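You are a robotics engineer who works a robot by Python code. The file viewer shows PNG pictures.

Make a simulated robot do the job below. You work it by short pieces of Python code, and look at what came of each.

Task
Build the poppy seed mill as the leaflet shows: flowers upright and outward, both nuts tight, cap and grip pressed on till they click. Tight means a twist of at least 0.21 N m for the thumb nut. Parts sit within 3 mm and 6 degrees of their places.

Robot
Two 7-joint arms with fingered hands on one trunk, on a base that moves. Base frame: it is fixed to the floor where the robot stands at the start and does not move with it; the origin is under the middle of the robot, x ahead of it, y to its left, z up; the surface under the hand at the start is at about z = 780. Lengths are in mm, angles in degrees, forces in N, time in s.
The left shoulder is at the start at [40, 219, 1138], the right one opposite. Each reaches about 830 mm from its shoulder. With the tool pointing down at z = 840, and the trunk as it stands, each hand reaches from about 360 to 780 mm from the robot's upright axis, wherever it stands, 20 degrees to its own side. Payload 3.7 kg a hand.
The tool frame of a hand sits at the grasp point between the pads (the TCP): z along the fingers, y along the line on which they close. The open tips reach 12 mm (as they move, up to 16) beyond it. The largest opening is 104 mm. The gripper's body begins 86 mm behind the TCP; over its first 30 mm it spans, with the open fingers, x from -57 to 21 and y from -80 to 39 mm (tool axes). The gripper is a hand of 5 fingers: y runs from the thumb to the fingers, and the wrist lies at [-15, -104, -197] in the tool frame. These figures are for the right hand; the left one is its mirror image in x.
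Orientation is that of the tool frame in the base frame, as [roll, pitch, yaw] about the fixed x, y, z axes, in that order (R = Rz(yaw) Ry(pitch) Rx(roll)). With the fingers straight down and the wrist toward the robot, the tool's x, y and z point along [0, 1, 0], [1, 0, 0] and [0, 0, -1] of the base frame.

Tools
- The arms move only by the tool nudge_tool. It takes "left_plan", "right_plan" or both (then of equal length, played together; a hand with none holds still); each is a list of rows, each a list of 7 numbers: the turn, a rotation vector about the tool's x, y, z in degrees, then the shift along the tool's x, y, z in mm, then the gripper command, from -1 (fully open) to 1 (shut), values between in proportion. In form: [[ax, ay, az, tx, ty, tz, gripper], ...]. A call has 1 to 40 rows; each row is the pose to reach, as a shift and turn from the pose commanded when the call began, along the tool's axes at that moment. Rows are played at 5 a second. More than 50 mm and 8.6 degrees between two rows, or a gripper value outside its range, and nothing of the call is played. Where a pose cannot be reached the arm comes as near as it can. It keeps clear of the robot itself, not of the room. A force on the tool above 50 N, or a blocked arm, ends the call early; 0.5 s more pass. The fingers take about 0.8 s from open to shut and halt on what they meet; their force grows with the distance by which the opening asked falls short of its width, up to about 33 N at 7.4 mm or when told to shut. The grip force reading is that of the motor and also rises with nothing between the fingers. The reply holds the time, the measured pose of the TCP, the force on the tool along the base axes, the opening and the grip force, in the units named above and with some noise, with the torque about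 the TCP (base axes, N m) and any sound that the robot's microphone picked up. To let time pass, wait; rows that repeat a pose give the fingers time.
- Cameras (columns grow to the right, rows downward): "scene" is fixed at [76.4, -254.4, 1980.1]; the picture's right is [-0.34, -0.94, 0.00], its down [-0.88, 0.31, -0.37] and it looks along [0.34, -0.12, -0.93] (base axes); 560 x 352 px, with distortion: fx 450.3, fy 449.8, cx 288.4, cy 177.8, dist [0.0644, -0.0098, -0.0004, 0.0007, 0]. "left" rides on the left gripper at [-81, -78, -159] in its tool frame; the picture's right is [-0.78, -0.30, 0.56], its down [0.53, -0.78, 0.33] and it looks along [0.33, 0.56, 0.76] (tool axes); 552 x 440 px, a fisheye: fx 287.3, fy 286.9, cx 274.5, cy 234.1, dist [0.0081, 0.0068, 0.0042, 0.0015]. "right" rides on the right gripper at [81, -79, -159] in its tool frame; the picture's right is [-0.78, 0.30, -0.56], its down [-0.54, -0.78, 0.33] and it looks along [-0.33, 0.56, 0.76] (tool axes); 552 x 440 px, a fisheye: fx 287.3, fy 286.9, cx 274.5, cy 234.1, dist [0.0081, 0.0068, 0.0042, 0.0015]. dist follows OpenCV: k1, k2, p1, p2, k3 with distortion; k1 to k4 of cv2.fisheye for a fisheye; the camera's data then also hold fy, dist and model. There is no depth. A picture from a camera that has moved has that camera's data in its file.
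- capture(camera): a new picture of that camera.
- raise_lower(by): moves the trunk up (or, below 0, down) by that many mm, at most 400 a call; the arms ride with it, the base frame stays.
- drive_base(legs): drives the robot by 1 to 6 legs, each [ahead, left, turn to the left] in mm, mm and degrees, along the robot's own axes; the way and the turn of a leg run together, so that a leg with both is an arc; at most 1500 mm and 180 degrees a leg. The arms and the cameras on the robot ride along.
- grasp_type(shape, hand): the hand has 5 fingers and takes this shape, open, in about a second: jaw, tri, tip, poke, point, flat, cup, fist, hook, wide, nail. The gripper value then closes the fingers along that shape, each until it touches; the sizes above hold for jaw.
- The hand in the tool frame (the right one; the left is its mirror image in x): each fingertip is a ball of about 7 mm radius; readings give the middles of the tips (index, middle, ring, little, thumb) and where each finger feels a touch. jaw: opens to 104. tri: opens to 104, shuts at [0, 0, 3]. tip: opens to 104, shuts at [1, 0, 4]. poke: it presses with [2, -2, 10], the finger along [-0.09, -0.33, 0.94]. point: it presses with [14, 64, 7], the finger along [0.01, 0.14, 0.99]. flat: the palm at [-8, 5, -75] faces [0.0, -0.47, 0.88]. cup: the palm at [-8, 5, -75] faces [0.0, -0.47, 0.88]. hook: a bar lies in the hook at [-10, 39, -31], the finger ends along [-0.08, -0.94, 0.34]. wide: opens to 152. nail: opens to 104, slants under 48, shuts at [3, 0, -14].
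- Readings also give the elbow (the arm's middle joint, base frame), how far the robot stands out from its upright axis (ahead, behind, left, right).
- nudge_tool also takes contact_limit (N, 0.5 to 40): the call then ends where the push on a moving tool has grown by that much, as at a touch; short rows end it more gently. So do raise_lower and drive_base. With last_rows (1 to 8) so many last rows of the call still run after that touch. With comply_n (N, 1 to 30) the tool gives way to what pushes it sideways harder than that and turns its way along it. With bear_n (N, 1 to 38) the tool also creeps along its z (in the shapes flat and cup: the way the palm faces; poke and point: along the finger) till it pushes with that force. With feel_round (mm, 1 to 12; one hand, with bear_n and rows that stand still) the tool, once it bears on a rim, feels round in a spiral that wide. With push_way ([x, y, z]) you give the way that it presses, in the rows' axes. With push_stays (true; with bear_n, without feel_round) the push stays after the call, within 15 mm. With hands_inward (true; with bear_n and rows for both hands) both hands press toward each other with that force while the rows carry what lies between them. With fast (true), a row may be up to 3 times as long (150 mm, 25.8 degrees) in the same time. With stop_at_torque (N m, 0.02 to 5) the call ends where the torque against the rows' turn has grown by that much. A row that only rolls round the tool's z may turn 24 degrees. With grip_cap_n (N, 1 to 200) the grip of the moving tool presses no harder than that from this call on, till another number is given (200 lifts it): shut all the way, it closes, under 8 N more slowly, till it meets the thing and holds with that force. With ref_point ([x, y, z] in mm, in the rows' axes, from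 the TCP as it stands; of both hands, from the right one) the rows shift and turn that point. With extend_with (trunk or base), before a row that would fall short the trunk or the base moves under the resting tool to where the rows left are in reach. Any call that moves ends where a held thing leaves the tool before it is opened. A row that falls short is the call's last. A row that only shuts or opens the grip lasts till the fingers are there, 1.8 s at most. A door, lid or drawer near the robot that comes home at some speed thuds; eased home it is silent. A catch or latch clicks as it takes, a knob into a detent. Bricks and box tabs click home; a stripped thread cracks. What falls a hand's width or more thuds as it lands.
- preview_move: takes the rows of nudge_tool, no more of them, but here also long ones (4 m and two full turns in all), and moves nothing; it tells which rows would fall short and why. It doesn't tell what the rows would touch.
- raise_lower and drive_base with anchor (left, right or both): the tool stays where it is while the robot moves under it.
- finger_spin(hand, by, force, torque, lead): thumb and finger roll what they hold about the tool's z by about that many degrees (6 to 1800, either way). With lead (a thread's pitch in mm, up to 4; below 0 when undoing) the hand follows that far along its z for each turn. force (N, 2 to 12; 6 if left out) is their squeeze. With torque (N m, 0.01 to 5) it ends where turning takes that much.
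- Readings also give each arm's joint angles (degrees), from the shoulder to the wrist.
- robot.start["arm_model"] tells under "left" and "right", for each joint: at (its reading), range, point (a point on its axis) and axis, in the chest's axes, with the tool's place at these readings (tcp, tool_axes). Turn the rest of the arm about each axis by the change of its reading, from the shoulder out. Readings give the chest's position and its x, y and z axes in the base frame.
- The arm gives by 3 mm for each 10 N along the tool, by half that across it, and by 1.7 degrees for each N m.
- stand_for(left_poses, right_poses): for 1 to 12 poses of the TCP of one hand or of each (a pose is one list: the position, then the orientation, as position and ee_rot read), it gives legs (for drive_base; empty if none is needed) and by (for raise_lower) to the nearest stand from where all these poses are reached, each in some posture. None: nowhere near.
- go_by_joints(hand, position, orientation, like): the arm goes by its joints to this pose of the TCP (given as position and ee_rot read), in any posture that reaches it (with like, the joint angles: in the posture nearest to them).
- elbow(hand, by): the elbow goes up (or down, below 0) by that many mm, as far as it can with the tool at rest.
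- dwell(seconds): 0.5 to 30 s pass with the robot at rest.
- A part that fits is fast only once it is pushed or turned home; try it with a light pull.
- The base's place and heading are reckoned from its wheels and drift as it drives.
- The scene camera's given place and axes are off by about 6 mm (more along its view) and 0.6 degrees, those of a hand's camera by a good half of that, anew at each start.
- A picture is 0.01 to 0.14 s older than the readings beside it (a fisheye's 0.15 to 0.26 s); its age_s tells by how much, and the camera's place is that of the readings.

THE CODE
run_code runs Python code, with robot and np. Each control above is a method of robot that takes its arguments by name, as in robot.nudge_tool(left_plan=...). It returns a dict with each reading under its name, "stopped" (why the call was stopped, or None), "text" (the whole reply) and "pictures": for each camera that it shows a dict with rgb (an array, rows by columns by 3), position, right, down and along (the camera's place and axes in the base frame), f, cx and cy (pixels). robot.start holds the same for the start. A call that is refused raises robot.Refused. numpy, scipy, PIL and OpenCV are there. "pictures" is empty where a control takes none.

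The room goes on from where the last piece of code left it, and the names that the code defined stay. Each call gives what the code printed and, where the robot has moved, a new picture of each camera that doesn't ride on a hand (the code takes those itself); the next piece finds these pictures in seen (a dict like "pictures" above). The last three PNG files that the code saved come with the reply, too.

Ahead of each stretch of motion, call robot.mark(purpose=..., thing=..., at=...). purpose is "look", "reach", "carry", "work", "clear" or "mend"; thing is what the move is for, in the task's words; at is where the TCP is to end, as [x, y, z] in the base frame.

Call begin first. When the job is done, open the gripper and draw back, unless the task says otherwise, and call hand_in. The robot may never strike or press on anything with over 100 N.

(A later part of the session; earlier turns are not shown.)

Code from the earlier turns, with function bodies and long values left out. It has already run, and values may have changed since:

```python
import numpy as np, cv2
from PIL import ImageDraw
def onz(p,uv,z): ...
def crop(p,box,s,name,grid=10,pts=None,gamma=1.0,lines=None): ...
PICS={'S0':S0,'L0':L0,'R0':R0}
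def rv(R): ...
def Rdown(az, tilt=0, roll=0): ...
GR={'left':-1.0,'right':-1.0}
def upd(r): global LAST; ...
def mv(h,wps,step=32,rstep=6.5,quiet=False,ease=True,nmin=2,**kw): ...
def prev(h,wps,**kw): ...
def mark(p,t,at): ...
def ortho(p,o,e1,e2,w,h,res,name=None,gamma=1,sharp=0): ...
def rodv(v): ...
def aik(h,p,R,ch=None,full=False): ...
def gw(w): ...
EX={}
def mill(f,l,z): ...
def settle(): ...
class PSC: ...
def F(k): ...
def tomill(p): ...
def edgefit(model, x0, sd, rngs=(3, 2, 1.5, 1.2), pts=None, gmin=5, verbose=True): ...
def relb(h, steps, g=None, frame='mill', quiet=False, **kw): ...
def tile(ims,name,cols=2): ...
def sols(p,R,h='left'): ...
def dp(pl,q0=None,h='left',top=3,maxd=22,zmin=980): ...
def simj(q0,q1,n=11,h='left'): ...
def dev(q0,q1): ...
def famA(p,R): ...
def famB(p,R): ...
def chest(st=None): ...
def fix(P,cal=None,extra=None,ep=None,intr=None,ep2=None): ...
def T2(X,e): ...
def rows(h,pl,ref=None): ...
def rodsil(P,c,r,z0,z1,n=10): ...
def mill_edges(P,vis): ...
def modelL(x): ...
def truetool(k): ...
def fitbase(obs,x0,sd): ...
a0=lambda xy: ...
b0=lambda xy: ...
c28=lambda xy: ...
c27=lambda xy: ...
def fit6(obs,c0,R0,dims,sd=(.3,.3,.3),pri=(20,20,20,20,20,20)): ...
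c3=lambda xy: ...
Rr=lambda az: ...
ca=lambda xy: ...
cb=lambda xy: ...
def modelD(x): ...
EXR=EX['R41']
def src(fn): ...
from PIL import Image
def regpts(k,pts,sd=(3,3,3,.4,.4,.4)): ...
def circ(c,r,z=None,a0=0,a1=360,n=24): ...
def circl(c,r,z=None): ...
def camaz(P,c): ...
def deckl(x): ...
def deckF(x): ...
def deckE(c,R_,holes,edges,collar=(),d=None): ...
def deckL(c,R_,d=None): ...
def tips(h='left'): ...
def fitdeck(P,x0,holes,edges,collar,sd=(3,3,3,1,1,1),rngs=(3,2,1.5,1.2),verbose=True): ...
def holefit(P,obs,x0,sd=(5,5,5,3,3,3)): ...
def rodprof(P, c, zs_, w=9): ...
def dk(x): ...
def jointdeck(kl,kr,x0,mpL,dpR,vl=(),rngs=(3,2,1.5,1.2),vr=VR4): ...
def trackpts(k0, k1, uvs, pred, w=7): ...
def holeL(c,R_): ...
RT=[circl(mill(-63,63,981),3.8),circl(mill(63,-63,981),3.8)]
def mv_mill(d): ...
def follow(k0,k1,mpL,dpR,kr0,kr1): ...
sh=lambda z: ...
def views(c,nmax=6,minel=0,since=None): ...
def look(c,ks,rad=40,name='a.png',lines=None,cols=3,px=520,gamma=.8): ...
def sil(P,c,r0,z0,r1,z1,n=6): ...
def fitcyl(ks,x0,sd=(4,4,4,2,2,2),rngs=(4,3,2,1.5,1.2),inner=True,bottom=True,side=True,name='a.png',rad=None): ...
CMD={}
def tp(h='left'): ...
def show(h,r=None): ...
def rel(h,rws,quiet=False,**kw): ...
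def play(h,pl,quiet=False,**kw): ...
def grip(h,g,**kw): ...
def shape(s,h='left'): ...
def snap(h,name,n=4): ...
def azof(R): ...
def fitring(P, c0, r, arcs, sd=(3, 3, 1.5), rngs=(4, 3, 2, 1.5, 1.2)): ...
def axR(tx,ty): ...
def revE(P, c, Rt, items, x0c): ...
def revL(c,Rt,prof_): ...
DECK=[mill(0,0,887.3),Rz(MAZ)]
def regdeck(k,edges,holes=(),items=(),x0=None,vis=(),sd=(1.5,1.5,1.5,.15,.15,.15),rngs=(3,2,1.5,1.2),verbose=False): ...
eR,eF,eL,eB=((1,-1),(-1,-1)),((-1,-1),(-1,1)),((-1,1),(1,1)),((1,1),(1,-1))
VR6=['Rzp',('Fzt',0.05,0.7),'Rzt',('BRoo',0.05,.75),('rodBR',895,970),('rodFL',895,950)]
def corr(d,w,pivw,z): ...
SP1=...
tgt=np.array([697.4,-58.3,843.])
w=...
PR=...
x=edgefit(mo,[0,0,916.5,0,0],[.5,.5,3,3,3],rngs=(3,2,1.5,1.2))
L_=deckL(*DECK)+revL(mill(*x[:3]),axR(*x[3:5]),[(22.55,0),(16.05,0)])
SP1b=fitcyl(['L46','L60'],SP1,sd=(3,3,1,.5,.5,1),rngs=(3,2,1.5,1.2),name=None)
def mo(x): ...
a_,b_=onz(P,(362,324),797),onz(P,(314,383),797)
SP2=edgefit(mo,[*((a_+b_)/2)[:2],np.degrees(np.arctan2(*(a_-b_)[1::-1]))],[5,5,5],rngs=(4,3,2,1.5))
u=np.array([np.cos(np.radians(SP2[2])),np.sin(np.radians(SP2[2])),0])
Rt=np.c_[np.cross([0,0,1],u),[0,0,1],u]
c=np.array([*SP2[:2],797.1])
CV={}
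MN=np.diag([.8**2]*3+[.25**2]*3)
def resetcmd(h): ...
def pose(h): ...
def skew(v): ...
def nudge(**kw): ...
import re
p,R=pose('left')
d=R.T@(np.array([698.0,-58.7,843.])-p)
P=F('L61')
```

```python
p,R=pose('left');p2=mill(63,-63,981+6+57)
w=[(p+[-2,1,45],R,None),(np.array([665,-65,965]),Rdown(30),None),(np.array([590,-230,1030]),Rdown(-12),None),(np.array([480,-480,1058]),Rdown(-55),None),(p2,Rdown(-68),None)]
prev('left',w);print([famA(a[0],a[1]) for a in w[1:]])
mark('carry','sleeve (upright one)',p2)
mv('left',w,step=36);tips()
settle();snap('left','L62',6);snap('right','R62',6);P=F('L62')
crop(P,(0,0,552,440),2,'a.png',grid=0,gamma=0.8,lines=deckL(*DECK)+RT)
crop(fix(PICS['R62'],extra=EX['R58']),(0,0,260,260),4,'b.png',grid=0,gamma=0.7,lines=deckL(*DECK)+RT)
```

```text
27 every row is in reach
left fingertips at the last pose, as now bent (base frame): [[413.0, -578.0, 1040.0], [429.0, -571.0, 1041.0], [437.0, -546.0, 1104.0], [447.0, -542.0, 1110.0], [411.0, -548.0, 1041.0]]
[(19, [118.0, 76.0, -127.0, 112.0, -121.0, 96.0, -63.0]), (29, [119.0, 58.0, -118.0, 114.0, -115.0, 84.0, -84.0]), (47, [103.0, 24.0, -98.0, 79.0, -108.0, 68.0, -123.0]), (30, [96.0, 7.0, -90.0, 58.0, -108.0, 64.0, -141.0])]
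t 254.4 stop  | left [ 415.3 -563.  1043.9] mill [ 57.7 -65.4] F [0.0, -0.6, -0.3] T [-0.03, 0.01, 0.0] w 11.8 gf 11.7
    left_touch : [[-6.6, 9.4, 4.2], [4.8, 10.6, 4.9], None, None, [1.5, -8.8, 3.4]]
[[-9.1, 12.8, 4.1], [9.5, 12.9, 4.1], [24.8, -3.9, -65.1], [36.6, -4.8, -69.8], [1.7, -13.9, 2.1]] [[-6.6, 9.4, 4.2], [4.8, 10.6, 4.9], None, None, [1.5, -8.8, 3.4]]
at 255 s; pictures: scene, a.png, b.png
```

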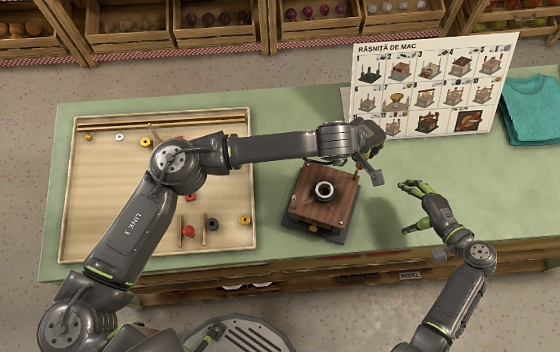

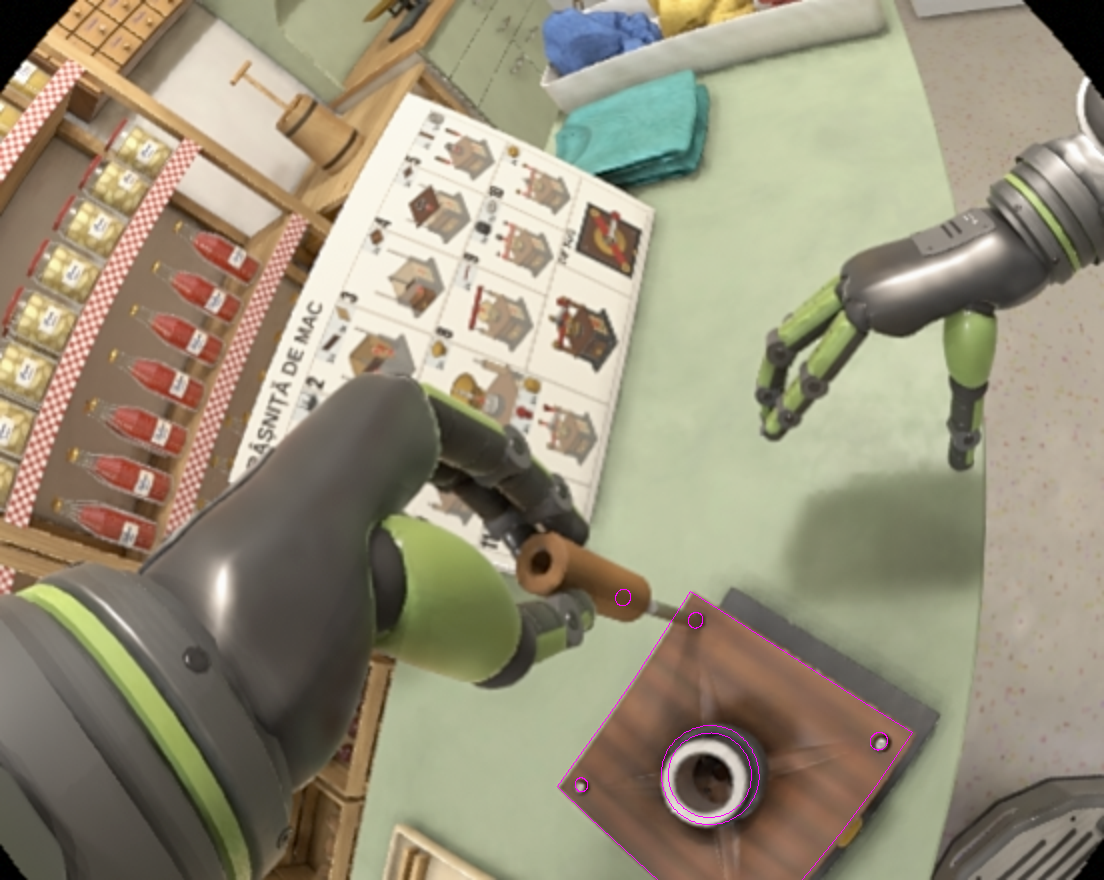

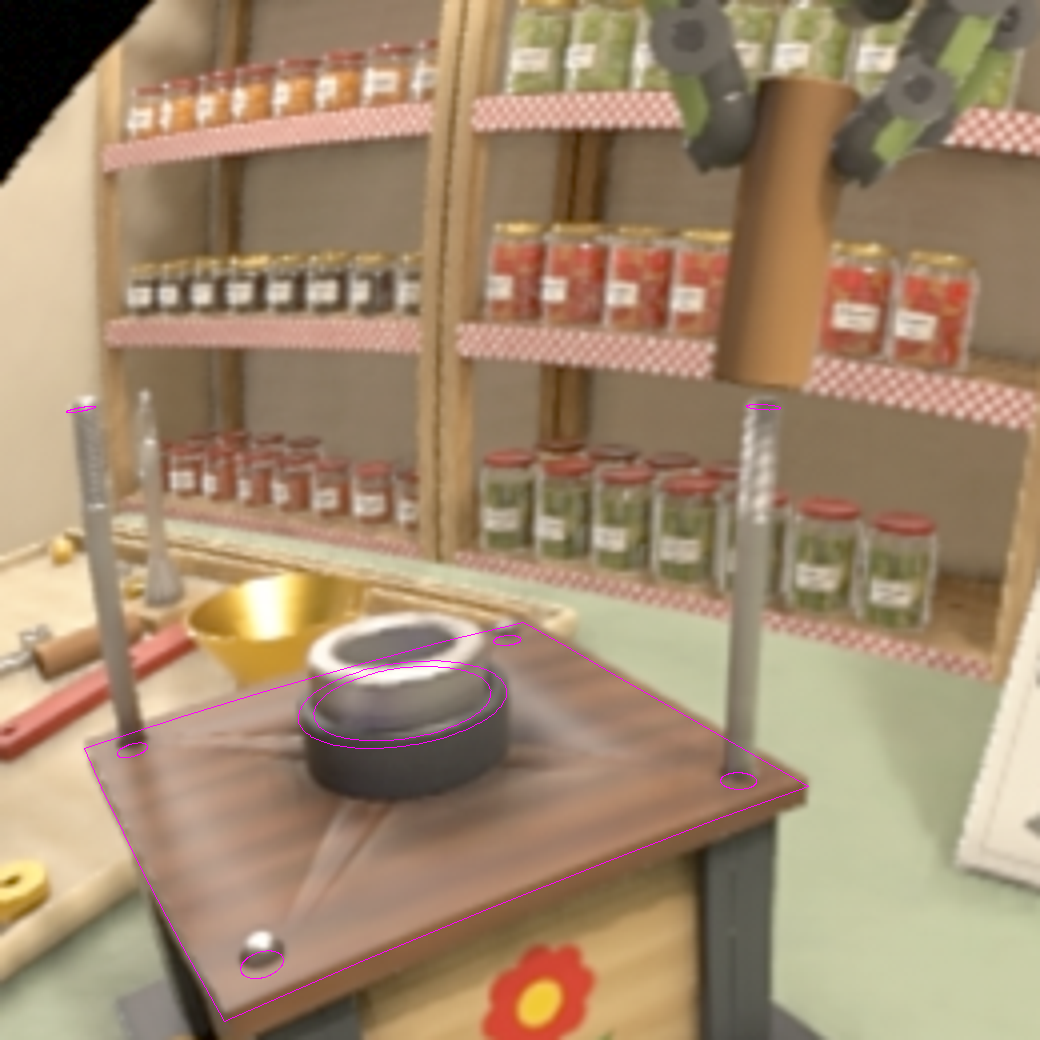

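```python
def regR(k,x0=None,vis=VR6,items=[('c',27.5,0,-70,70),('s',27.5,2,27.5,14,0)],verbose=True):
    global EXR
    Q=regdeck(k,[(*eR,.05,.95),(*eF,.05,.95)],[],items,x0=EXR if x0 is None else x0,vis=vis,verbose=verbose,sd=(2,2,2,.12,.12,.12));EXR=EX[k];return Q
PR=regR('R62',EX['R58'])
PL=regdeck('L62',[(*eR,.05,.95),(*eF,.05,.6),(*eB,.05,.95),(*eL,.4,.95)],[(-1,-1),(1,1)],[('c',27.5,0,-60,60)],vis=[('rodBR',895,930)],verbose=True)
def fitrev(views_,x0,sd,rngs=(4,3,2,1.5,1.2),verbose=True):
    # views_: list of (camera, items(x)); x: base point in mill axes, two tilts, extras
    def mo(x):
        c=mill(*x[:3]);Rt=axR(*x[3:5]);return sum([revE(P,c,Rt,it(x),0) for P,it in views_],[])
    return edgefit(mo,x0,sd,rngs=rngs,verbose=verbose)
rs=10.8
x=fitrev([(PL,lambda x:[('c',rs,x[5],-180,170,18),('c',4.6,x[5],-180,150,10),('c',rs,0,-60,80),('s',rs,3,rs,35,1)]),(PR,lambda x:[('s',rs,3,rs,40,0),('c',rs,0,-60,60),('c',rs,x[5],-60,60)])],[58,-65,986,0,0,65],[4,4,3,3,3,1],rngs=(6,4,3,2,1.5,1.2))
c=mill(*x[:3]);Rt=axR(*x[3:5]);L_=RT+revL(c,Rt,[(rs,0),(rs,x[5]),(4.6,x[5])])+[[mill(63,-63,887),mill(63,-63,981)]]
a=crop(PL,(250,240,360,350),8,None,grid=0,gamma=0.7,lines=L_);b=crop(PR,(140,10,250,120),8,None,grid=0,gamma=0.7,lines=L_);tile([a,b],'a.png',2)
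```

```text
x [-0.14  1.83  0.33  0.19 -0.22  0.21] sd [0.4  0.45 0.39 0.08 0.08 0.07]
  edge res ['0.5/0.2/12', '-0.2/0.7/12', '-0.0/0.1/12', '-0.1/0.2/12', '-0.5/0.5/9', '0.0/0.2/10', '0.0/0.2/10', '0.1/0.2/10', '-0.0/0.1/14', '-0.2/0.5/11', '-1.1/0.1/12', '-0.1/0.1/8', '-0.2/0.2/8']
x [-0.37  0.32  2.69  0.05 -0.05  0.09] sd [0.77 0.62 0.49 0.11 0.12 0.1 ]
  edge res ['-0.8/0.5/10', '-0.5/0.2/10', '-0.3/0.5/12', '-0.2/0.4/12', '-0.4/0.2/14', '-0.1/0.3/14', '0.0/0.2/14', '0.0/0.1/12', '-0.2/0.5/12']
x [ 59.81 -64.72 986.14   1.47   0.61  65.17] sd [0.21 0.18 0.24 0.21 0.27 0.29]
  edge res ['0.1/0.4/18', '-0.6/0.2/10', '0.2/0.2/12', '-0.3/0.1/8', '0.3/0.2/8', '0.5/0.5/7', '-0.2/0.7/12', '-0.1/0.2/12']
at 255 s; pictures: a.png
```

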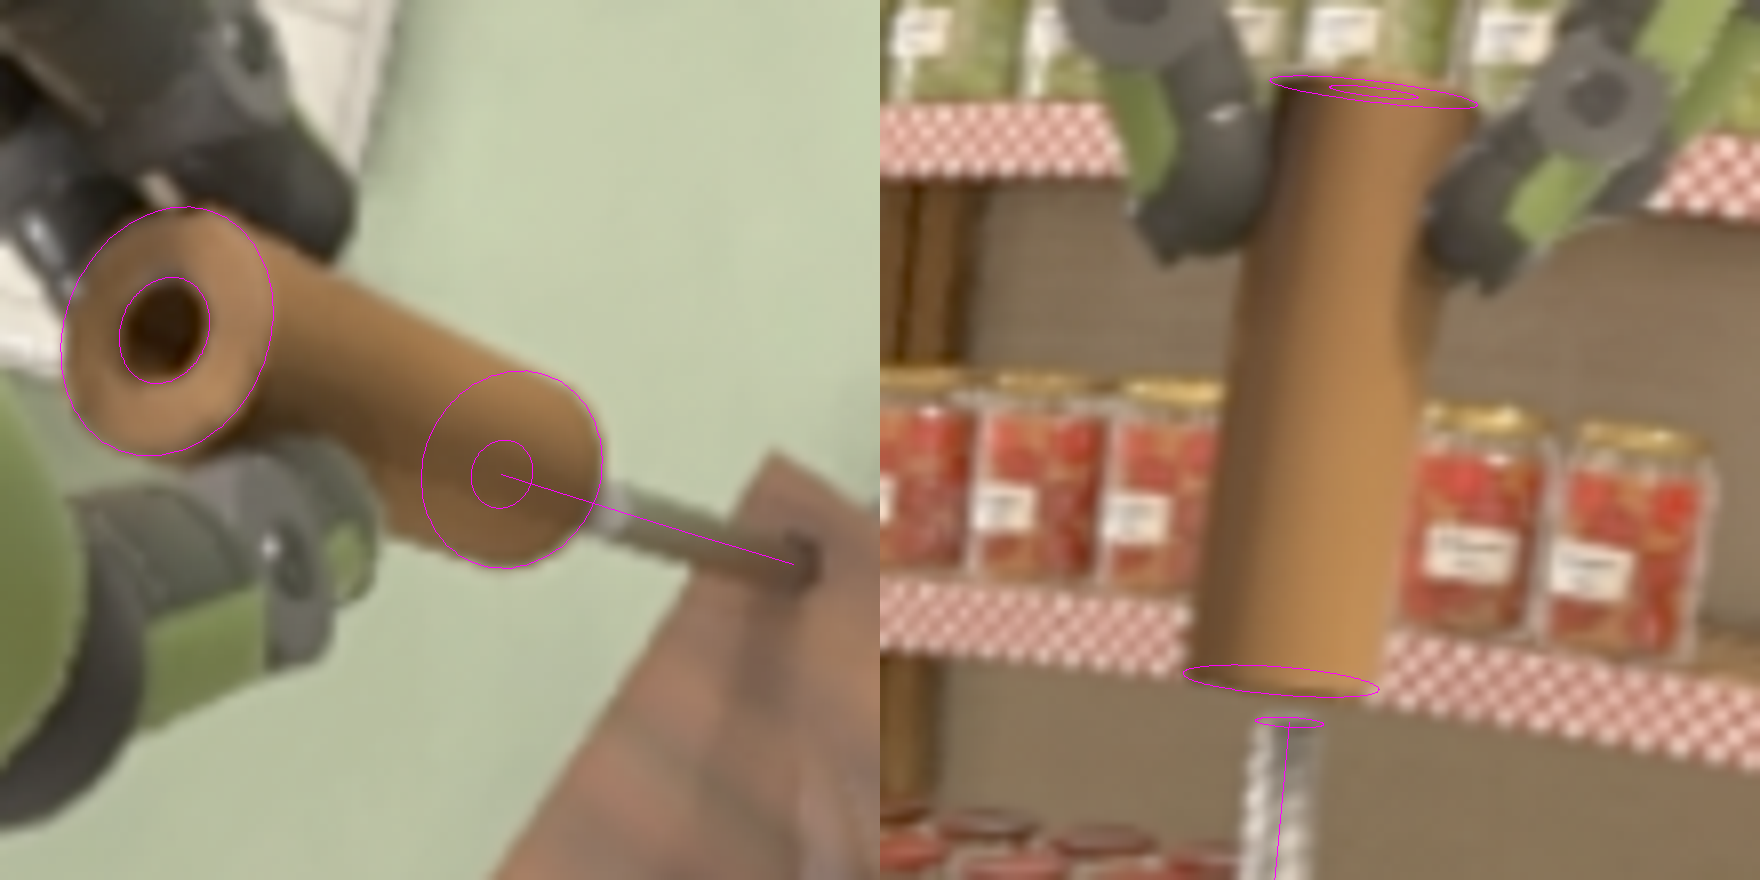

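```python
def align(c,d,w,zlist,h='left',k=0.5,**kw):
    # c: pivot (base frame); d: sideways shift in mill axes; w: turn in mill axes; zlist: heights from now
    p0,R0_=tp(h);pc,Rc=pose(h);e=k*mv_mill(p0-pc);pv=mv_mill(c-p0)
    r=relb(h,[list(np.array(corr(d,w,pv,z))+[e[0],e[1],0,0,0,0]) for z in zlist],**kw)
    p1,R1_=tp(h);c1=p1+R1_@R0_.T@(c-p0);print('pivot now',tomill(c1),'turned',mv_mill(rv(R1_@R0_.T)));return r,c1
mark('carry','sleeve (upright one)',mill(63,-63,945))
r,c1=align(c,(3.2,1.7),(-1.45,-.6,0),[-1,-2.5,-4,-5.5,-7,-9,-12,-16,-21,-26,-29,-32,-35]+list(np.arange(-40,-96,-5))+[-98,-101],contact_limit=3.5);tips()
settle();snap('left','L63',4);snap('right','R63',4)
a=crop(fix(PICS['L63'],extra=EX['L62']),(240,230,380,370),6,None,grid=0,gamma=0.7);b=crop(fix(PICS['R63'],extra=EXR),(100,10,310,220),4,None,grid=0,gamma=0.7);tile([a,b],'a.png',2)
```

```text
t 260.5 stop  | left [ 420.7 -562.6  944.9] mill [ 61.8 -61.9] F [2.2, 0.8, 2.5] T [0.0, 0.0, 0.02] w 12.2 gf 12.0
    left_touch : [[-6.2, 10.3, 3.9], [4.6, 10.1, 6.4], None, None, [0.5, -8.7, 3.1]]
pivot now [ 64.68 -62.73 887.58] turned [-1.39 -0.51 -0.06]
[[-9.1, 12.8, 4.1], [9.5, 12.9, 4.1], [24.8, -3.9, -65.1], [36.6, -4.8, -69.8], [0.4, -14.3, 3.0]] [[-6.2, 10.3, 3.9], [4.6, 10.1, 6.4], None, None, [0.5, -8.7, 3.1]]
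at 261 s; pictures: scene, a.png
```

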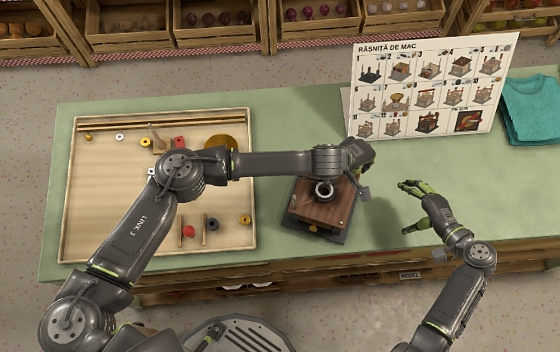

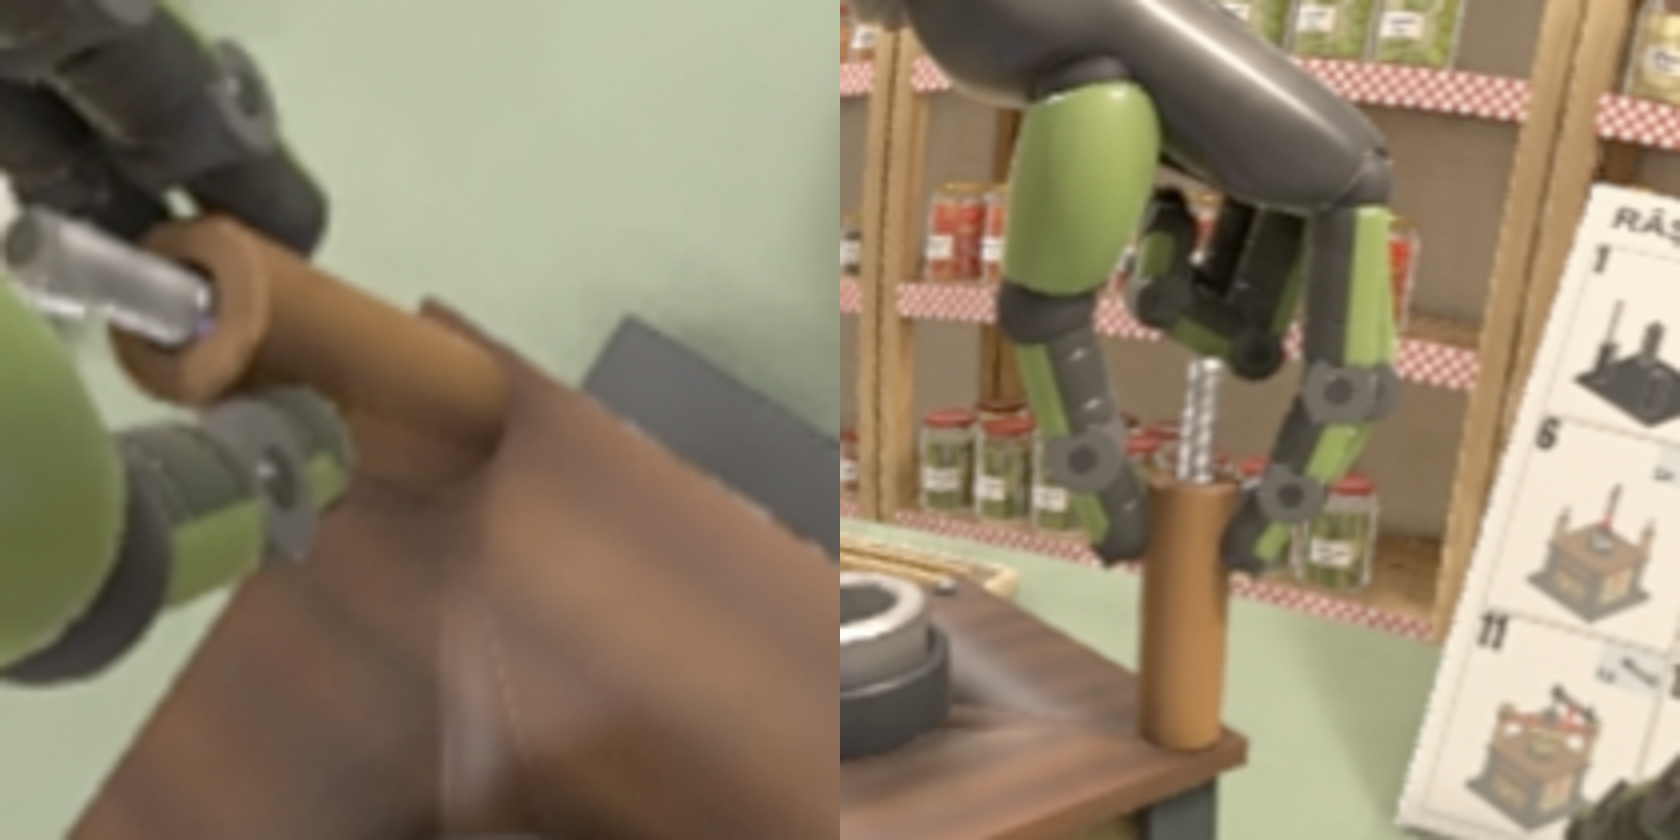

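```python
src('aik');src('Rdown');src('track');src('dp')
print(LAST['left_joint angles'],robot.start['arm_model']['left'][0] if isinstance(robot.start['arm_model']['left'],list) else {k:(v if k!='joints' else [j['range'] for j in v]) for k,v in robot.start['arm_model']['left'].items()})
s2=np.array([*SP2[:2],799.])
for roll in(10,0,-20,-30,-40): print('grasp',roll,famA(s2,Rdown(68,0,roll)),famA(s2+[0,0,100],Rdown(68,0,roll)))
for roll in(-90,-80,60,70):
    for az in range(-180,180,30):
        a=[famA(mill(-63,63,z),Rdown(az,0,roll)) for z in(920,1020)]
        if all(isinstance(v,tuple) and v[0]>0 for v in a): print(roll,az,a)
```

```text
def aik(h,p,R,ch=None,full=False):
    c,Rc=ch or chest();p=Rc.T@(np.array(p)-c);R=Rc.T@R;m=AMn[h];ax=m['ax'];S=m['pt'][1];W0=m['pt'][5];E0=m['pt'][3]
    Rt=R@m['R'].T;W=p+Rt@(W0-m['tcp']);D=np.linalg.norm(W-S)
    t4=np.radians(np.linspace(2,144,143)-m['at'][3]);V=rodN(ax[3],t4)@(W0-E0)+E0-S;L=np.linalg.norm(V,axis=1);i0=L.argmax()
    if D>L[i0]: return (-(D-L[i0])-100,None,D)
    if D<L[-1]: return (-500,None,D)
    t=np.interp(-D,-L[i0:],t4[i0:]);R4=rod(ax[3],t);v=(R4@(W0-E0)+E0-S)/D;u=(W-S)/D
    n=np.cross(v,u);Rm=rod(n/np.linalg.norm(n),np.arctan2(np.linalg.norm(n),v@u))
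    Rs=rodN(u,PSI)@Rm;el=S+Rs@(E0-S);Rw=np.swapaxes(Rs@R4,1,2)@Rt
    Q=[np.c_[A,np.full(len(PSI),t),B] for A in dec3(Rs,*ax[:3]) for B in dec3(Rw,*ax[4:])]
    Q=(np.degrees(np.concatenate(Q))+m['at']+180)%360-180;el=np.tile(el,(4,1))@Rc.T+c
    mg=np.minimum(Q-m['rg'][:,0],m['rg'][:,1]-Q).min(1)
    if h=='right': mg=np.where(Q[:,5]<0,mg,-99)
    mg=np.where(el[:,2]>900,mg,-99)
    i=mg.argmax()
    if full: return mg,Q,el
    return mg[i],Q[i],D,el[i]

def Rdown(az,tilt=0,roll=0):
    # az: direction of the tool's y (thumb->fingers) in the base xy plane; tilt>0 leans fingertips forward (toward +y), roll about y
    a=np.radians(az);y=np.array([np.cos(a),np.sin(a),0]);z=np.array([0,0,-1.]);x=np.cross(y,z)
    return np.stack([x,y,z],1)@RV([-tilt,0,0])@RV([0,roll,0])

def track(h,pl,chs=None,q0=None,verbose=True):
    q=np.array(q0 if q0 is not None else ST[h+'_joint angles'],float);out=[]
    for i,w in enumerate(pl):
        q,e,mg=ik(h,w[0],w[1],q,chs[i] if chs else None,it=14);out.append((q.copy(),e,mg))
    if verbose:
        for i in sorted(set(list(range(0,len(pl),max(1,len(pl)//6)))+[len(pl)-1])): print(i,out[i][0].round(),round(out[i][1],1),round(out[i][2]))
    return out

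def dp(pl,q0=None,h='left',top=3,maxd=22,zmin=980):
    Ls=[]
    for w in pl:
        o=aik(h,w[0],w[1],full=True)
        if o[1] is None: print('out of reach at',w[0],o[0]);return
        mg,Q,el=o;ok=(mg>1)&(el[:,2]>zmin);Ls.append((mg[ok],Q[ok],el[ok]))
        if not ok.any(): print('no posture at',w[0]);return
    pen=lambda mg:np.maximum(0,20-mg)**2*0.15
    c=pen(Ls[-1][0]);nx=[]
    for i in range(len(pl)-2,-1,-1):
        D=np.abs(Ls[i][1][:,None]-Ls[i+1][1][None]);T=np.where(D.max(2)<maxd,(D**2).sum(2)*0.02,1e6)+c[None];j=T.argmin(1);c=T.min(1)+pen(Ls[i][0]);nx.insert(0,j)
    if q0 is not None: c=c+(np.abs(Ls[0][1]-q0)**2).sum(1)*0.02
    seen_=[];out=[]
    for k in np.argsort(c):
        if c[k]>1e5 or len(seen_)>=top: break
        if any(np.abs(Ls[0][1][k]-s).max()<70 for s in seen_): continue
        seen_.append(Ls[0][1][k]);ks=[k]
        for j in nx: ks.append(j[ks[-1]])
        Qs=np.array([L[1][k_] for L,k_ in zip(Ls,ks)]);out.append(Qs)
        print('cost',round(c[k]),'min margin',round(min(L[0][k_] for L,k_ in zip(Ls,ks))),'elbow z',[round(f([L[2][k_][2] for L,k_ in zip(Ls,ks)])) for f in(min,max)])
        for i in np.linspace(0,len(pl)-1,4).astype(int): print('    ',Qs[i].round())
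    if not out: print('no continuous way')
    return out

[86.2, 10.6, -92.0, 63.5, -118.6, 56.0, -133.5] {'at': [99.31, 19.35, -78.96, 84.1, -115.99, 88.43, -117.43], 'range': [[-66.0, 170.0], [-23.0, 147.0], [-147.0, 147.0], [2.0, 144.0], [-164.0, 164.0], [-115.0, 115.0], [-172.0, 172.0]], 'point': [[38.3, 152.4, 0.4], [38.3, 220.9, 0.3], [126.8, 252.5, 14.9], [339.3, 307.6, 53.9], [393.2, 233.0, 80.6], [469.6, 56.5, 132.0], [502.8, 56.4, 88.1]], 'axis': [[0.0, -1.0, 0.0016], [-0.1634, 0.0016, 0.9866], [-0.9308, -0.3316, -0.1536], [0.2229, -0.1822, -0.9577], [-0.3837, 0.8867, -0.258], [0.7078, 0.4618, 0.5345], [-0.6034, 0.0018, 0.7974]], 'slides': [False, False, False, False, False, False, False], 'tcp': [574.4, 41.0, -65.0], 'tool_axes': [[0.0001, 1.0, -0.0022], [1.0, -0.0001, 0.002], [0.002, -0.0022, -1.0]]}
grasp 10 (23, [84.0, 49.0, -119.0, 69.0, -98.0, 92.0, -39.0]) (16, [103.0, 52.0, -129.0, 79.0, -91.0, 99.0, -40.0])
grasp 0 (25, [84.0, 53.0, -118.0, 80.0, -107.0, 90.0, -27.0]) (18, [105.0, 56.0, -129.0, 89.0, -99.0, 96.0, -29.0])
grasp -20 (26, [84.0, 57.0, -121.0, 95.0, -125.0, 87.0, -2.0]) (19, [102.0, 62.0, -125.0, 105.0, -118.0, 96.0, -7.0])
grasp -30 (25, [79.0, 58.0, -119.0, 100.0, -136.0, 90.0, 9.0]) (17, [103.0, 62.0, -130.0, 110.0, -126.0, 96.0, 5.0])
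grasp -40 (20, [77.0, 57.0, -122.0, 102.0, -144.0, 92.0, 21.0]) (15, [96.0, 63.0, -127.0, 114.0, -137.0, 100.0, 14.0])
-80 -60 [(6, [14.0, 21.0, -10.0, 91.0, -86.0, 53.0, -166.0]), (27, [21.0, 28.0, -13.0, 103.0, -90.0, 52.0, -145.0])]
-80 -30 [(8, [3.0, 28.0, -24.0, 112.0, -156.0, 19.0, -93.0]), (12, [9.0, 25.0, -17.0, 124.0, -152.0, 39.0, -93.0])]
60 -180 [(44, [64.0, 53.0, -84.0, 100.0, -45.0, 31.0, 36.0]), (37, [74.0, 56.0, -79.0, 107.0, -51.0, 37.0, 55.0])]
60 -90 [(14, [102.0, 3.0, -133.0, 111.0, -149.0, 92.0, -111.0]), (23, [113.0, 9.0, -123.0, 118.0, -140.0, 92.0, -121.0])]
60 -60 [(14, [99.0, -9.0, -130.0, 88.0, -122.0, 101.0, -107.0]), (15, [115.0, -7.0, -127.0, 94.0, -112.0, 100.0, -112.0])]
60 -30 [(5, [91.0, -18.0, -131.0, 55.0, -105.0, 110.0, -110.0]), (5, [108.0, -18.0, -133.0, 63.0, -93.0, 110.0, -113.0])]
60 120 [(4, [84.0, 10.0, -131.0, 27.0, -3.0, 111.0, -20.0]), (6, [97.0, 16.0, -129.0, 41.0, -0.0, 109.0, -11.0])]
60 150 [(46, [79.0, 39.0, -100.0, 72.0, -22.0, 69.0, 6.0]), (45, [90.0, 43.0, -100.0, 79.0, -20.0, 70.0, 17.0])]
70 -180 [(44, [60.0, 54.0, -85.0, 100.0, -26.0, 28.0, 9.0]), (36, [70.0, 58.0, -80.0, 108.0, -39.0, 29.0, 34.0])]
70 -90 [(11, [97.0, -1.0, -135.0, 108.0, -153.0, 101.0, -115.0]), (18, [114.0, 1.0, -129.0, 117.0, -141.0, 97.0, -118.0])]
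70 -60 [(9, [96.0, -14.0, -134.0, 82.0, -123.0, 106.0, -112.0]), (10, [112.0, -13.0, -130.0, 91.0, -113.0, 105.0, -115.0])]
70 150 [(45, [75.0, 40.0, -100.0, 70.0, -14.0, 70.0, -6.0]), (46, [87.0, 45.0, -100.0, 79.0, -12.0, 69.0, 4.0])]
at 261 s; pictures: none, as the robot has not moved
```

```python
ex=np.array([np.cos(np.radians(158)),np.sin(np.radians(158)),0]);ey=np.array([np.cos(np.radians(68)),np.sin(np.radians(68)),0])
ims=[]
for k,z in(('L60',796.5),('L61',804)):
    o=np.array([*SP2[:2],z])+70*ex+70*ey
    I=Image.fromarray(ortho(F(k),o,-ex,-ey,140,140,0.2,gamma=.8));d=ImageDraw.Draw(I)
    for a in range(-60,61,10):
        for b in range(-60,61,10):
            X,Y=(70-a)*5,(70-b)*5;d.ellipse([X-1.5,Y-1.5,X+1.5,Y+1.5],fill=(0,255,255) if a and b else (255,0,255))
        d.text(((70-a)*5-5,2),str(a),fill=(0,0,255));d.text((2,(70-a)*5-5),str(a),fill=(0,0,255))
    ims.append(I)
tile(ims,'a.png',2)
for az in range(-110,-45,10): print(az,[famA(mill(-63,63,z),Rdown(az,0,60)) for z in(925,1025)])
for az in range(-170,-115,10): print(az,[np.round(aik('left',mill(-63,63,z),Rdown(az,0,60))[1]).tolist() for z in(925,1025)])
```

```text
-110 [(-2, [113.0, 2.0, -148.0, 121.0, -166.0, 76.0, -101.0]), (9, [125.0, 13.0, -136.0, 128.0, -155.0, 71.0, -116.0])]
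-100 [(7, [106.0, 5.0, -138.0, 117.0, -157.0, 85.0, -110.0]), (18, [118.0, 12.0, -128.0, 124.0, -146.0, 83.0, -121.0])]
-90 [(14, [103.0, 3.0, -133.0, 112.0, -148.0, 91.0, -111.0]), (23, [114.0, 9.0, -122.0, 118.0, -139.0, 92.0, -121.0])]
-80 [(17, [99.0, 1.0, -128.0, 105.0, -142.0, 98.0, -112.0]), (21, [117.0, 1.0, -126.0, 111.0, -127.0, 93.0, -115.0])]
-70 [(15, [102.0, -6.0, -132.0, 97.0, -129.0, 97.0, -107.0]), (19, [118.0, -4.0, -127.0, 103.0, -118.0, 95.0, -112.0])]
-60 [(14, [100.0, -9.0, -130.0, 89.0, -122.0, 101.0, -107.0]), (15, [115.0, -7.0, -126.0, 95.0, -111.0, 100.0, -112.0])]
-50 [(10, [97.0, -12.0, -129.0, 79.0, -116.0, 105.0, -108.0]), (11, [115.0, -12.0, -129.0, 85.0, -103.0, 102.0, -112.0])]
-170 [[66.0, 55.0, -87.0, 108.0, 118.0, -18.0, -122.0], [75.0, 58.0, -81.0, 114.0, 108.0, -27.0, -100.0]]
-160 [[67.0, 55.0, -92.0, 114.0, 55.0, -11.0, -55.0], [76.0, 58.0, -83.0, 121.0, 72.0, -23.0, -61.0]]
-150 [[70.0, 53.0, -96.0, 119.0, 8.0, -22.0, -5.0], [78.0, 56.0, -87.0, 126.0, 40.0, -30.0, -25.0]]
-140 [[72.0, 49.0, -100.0, 123.0, -2.0, -38.0, 10.0], [81.0, 52.0, -90.0, 129.0, 24.0, -44.0, -5.0]]
-130 [[73.0, 44.0, -103.0, 124.0, -5.0, -54.0, 18.0], [82.0, 46.0, -93.0, 131.0, 17.0, -59.0, 7.0]]
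-120 [[74.0, 37.0, -105.0, 124.0, -4.0, -69.0, 24.0], [84.0, 39.0, -94.0, 131.0, 15.0, -73.0, 15.0]]
at 261 s; pictures: a.png
```

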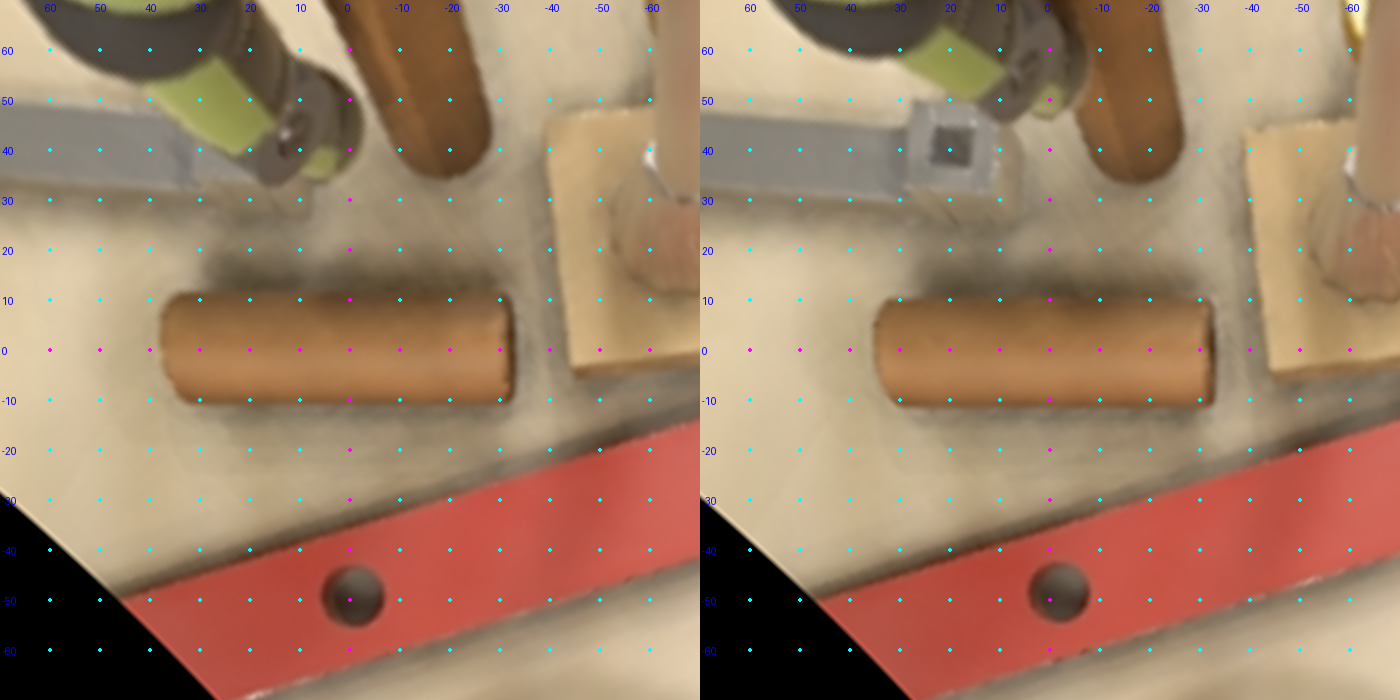

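```python
p,R=pose('left');Rg=Rdown(68,0,-30);tg=np.array([*SP2[:2],803.])-5*ex-1*ey;th=tg+[0,0,25]
w=[(p+[0,0,35],R,None),(p+[15,15,75],Rdown(-62),None),(np.array([520,-380,1020]),Rdown(-22,0,-5),None),(np.array([610,-170,940]),Rdown(40,0,-20),gw(34)),(th+[-6,0,30],Rdown(65,0,-30),None),(th,Rg,None)]
prev('left',w);print([famA(a[0],a[1]) for a in w[2:]])
mark('clear','sleeve on the back rod',p+[15,15,75])
grip('left',gw(42))
mark('reach','sleeve (fallen one)',tg)
mv('left',w,step=36);tips()
settle();snap('left','L64',6);P=F('L64')
def lying(x):
    u=np.array([np.cos(np.radians(x[2])),np.sin(np.radians(x[2])),0]);return np.array([x[0],x[1],797.1]),np.c_[np.cross([0,0,1],u),[0,0,1],u]
crop(P,(0,0,552,440),2,'a.png',grid=0,gamma=0.8,lines=revL(*lying(SP2),[(10.8,32.6),(10.8,-32.6)]))
```

```text
29 every row is in reach
left fingertips at the last pose, as now bent (base frame): [[682.0, -92.0, 829.0], [668.0, -86.0, 820.0], [617.0, -83.0, 872.0], [604.0, -80.0, 870.0], [665.0, -114.0, 825.0]]
[(36, [109.0, 36.0, -111.0, 99.0, -114.0, 77.0, -81.0]), (20, [106.0, 61.0, -122.0, 118.0, -126.0, 95.0, -20.0]), (21, [90.0, 62.0, -123.0, 108.0, -133.0, 94.0, 4.0]), (23, [84.0, 60.0, -119.0, 102.0, -134.0, 92.0, 7.0])]
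t 262.4 stop  | left [ 418.7 -562.2  943.2] mill [ 60.  -62.7] F [0.3, 0.03, 0.84] T [-0.03, -0.01, 0.02] w 41.9 gf 0.0
t 268.5 stop  | left [ 669.5 -100.2  826.9] mill [-24.2 456.2] F [-0.2, -0.9, 0.9] T [0.04, 0.02, 0.02] w 34.9 gf 0.0
[[-8.0, 23.7, 4.5], [8.6, 25.0, 4.1], [25.6, -7.3, -55.9], [38.2, -8.5, -61.8], [-0.1, -25.2, 3.8]] None
at 269 s; pictures: scene, a.png
```

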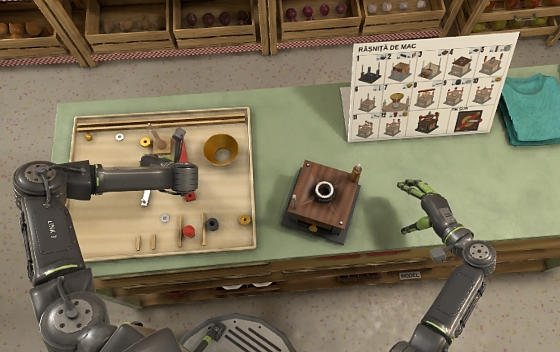

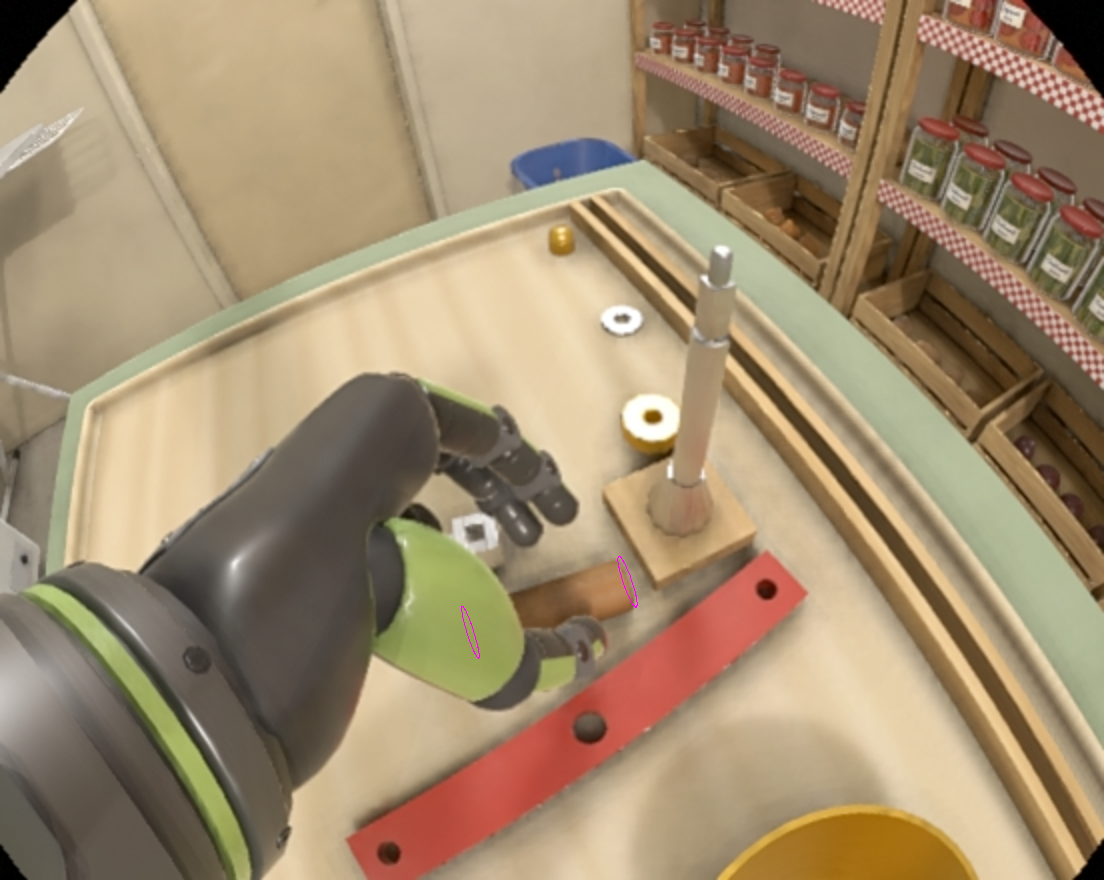

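```python
def mo(x): 
    c,Rt=lying(x);return revE(P,c,Rt,[('s',10.8,0,10.8,29,0),('c',10.8,32.6,-60,60)],0)
SP2b=edgefit(mo,SP2,[3,3,1],rngs=(3,2,1.5));print(SP2,SP2b)
tg=np.array([*SP2b[:2],803.])-5*ex-0.7*ey
r=mv('left',[(tg+[0,0,12],Rg,gw(31)),(tg,Rg,None)],step=5,contact_limit=4);tips()
if not r['stopped']:
    grip('left',1,grip_cap_n=12);tips()
else: settle()
snap('left','L65',6);P=F('L65')
crop(P,(200,200,380,380),5,'a.png',grid=0,gamma=0.7,lines=revL(*lying(SP2b),[(10.8,32.6),(10.8,-32.6)]))
```

```text
x [663.5  -98.32 -22.39] sd [0.18 0.21 0.61]
  edge res ['0.0/0.1/8', '-0.7/0.8/7', '0.1/0.2/12']
[664.83 -98.14 -22.03] [663.5  -98.32 -22.39]
t 271.3 stop  | left [ 668.6 -100.2  803.6] mill [-24.9 455.6] F [1.6, -0.3, 0.6] T [0.04, -0.03, -0.02] w 30.8 gf 0.1
    left_touch : [None, [15.5, 38.7, -9.4], None, None, None]
[[-8.5, 22.8, 4.4], [9.5, 23.2, 2.8], [25.6, -7.3, -55.9], [38.2, -8.5, -61.8], [-0.2, -24.5, 3.0]] [None, [15.5, 38.7, -9.4], None, None, None]
t 272.8 stop  | left [ 668.5 -100.5  803.8] mill [-24.8 455.4] F [0.4, 0.28, 1.38] T [0.0, 0.02, -0.02] w 16.4 gf 8.6
    left_touch : [[-6.8, 10.6, 6.4], [8.4, 11.0, 3.7], None, None, [0.2, -8.5, 3.3]]
[[-9.6, 14.5, 2.4], [9.3, 16.1, 3.7], [24.8, -6.4, -61.2], [36.3, -7.9, -65.7], [-0.5, -14.7, 2.6]] [[-6.8, 10.6, 6.4], [8.4, 11.0, 3.7], None, None, [0.2, -8.5, 3.3]]
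at 273 s; pictures: scene, a.png
```

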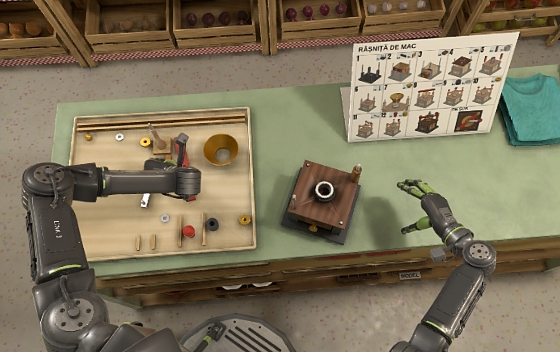

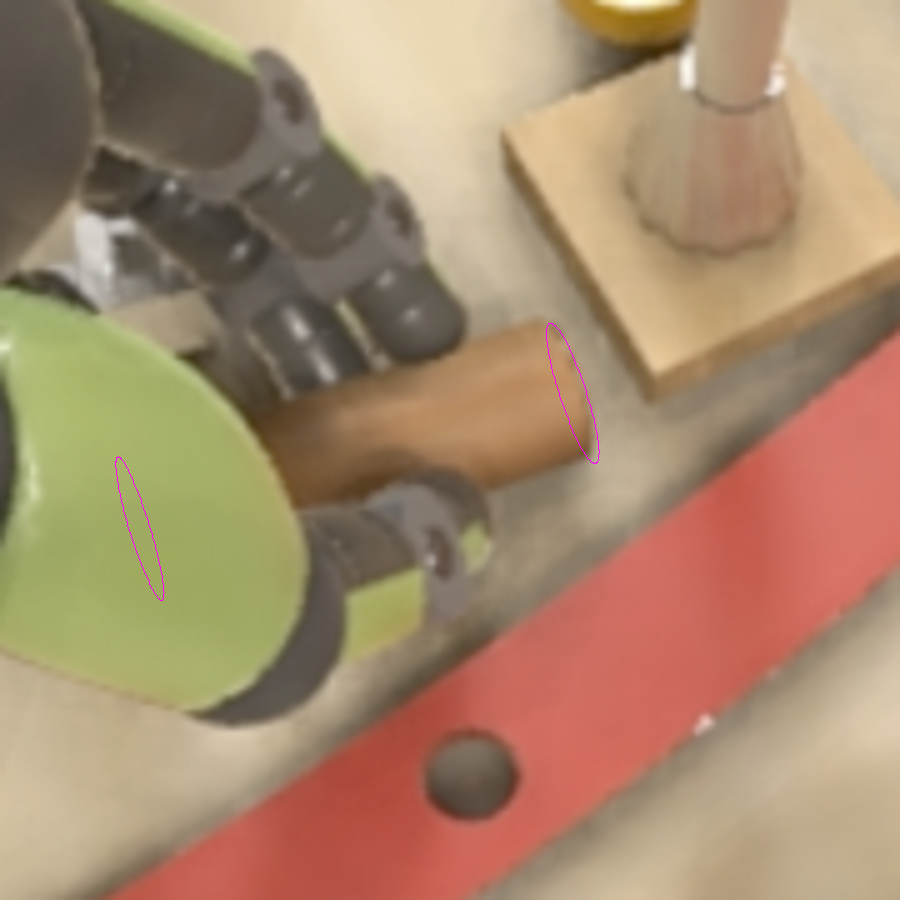

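```python
mark('carry','sleeve (fallen one)',mill(-63,63,1015))
relb('left',[[0,0,3],[0,0,10],[0,0,22],[0,0,36]],frame='base');tips()
settle();snap('left','L66',6);P=F('L66');p,R=PICS['L66']['tool']
p5,R5=PICS['L65']['tool'];c0,Rt0=lying(SP2b);c0=c0+Rt0[:,2]*32.6;Rt0=Rt0@np.diag([1,-1,-1]);c0=p+R@R5.T@(c0-p5);Rt0=R@R5.T@Rt0
def mo(x): return revE(P,c0+x[:3],Rt0@rodv([x[3],x[4],0]),[('s',10.8,2,10.8,14,0),('s',10.8,36,10.8,42,0),('c',10.8,0,-75,75)],0)
x=edgefit(mo,np.zeros(5),[2,2,2,4,4],rngs=(4,3,2,1.5));c=c0+x[:3];Rt=Rt0@rodv([x[3],x[4],0])
print('foot in tool',R.T@(c-p),'axis',R.T@Rt[:,2])
crop(P,(200,200,380,380),5,'a.png',grid=0,gamma=0.7,lines=revL(c,Rt,[(10.8,0),(10.8,20),(10.8,40),(10.8,65)]))
```

```text
t 274.1 stop  | left [ 667.9 -100.7  838.9] mill [-25.1 454.8] F [0.3, -0.4, -0.1] T [-0.03, 0.03, -0.03] w 16.1 gf 8.6
    left_touch : [[-5.6, 8.6, 6.2], [9.1, 11.5, 2.7], None, None, [0.3, -9.0, 2.0]]
[[-8.9, 13.2, 2.6], [9.3, 16.1, 3.7], [25.1, -4.3, -64.9], [37.2, -5.6, -71.3], [-1.3, -13.6, 2.7]] [[-5.6, 8.6, 6.2], [9.1, 11.5, 2.7], None, None, [0.3, -9.0, 2.0]]
x [ 0.3   0.72 -1.62  1.27  1.14] sd [0.6  0.53 1.42 2.64 1.33]
  edge res ['0.2/0.1/8', '-0.3/0.4/8', '0.2/1.1/6', '0.1/0.2/8', '0.2/1.1/12']
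foot in tool [-19.32   0.61  20.81] axis [ 0.85  0.03 -0.52]
at 275 s; pictures: scene, a.png
```

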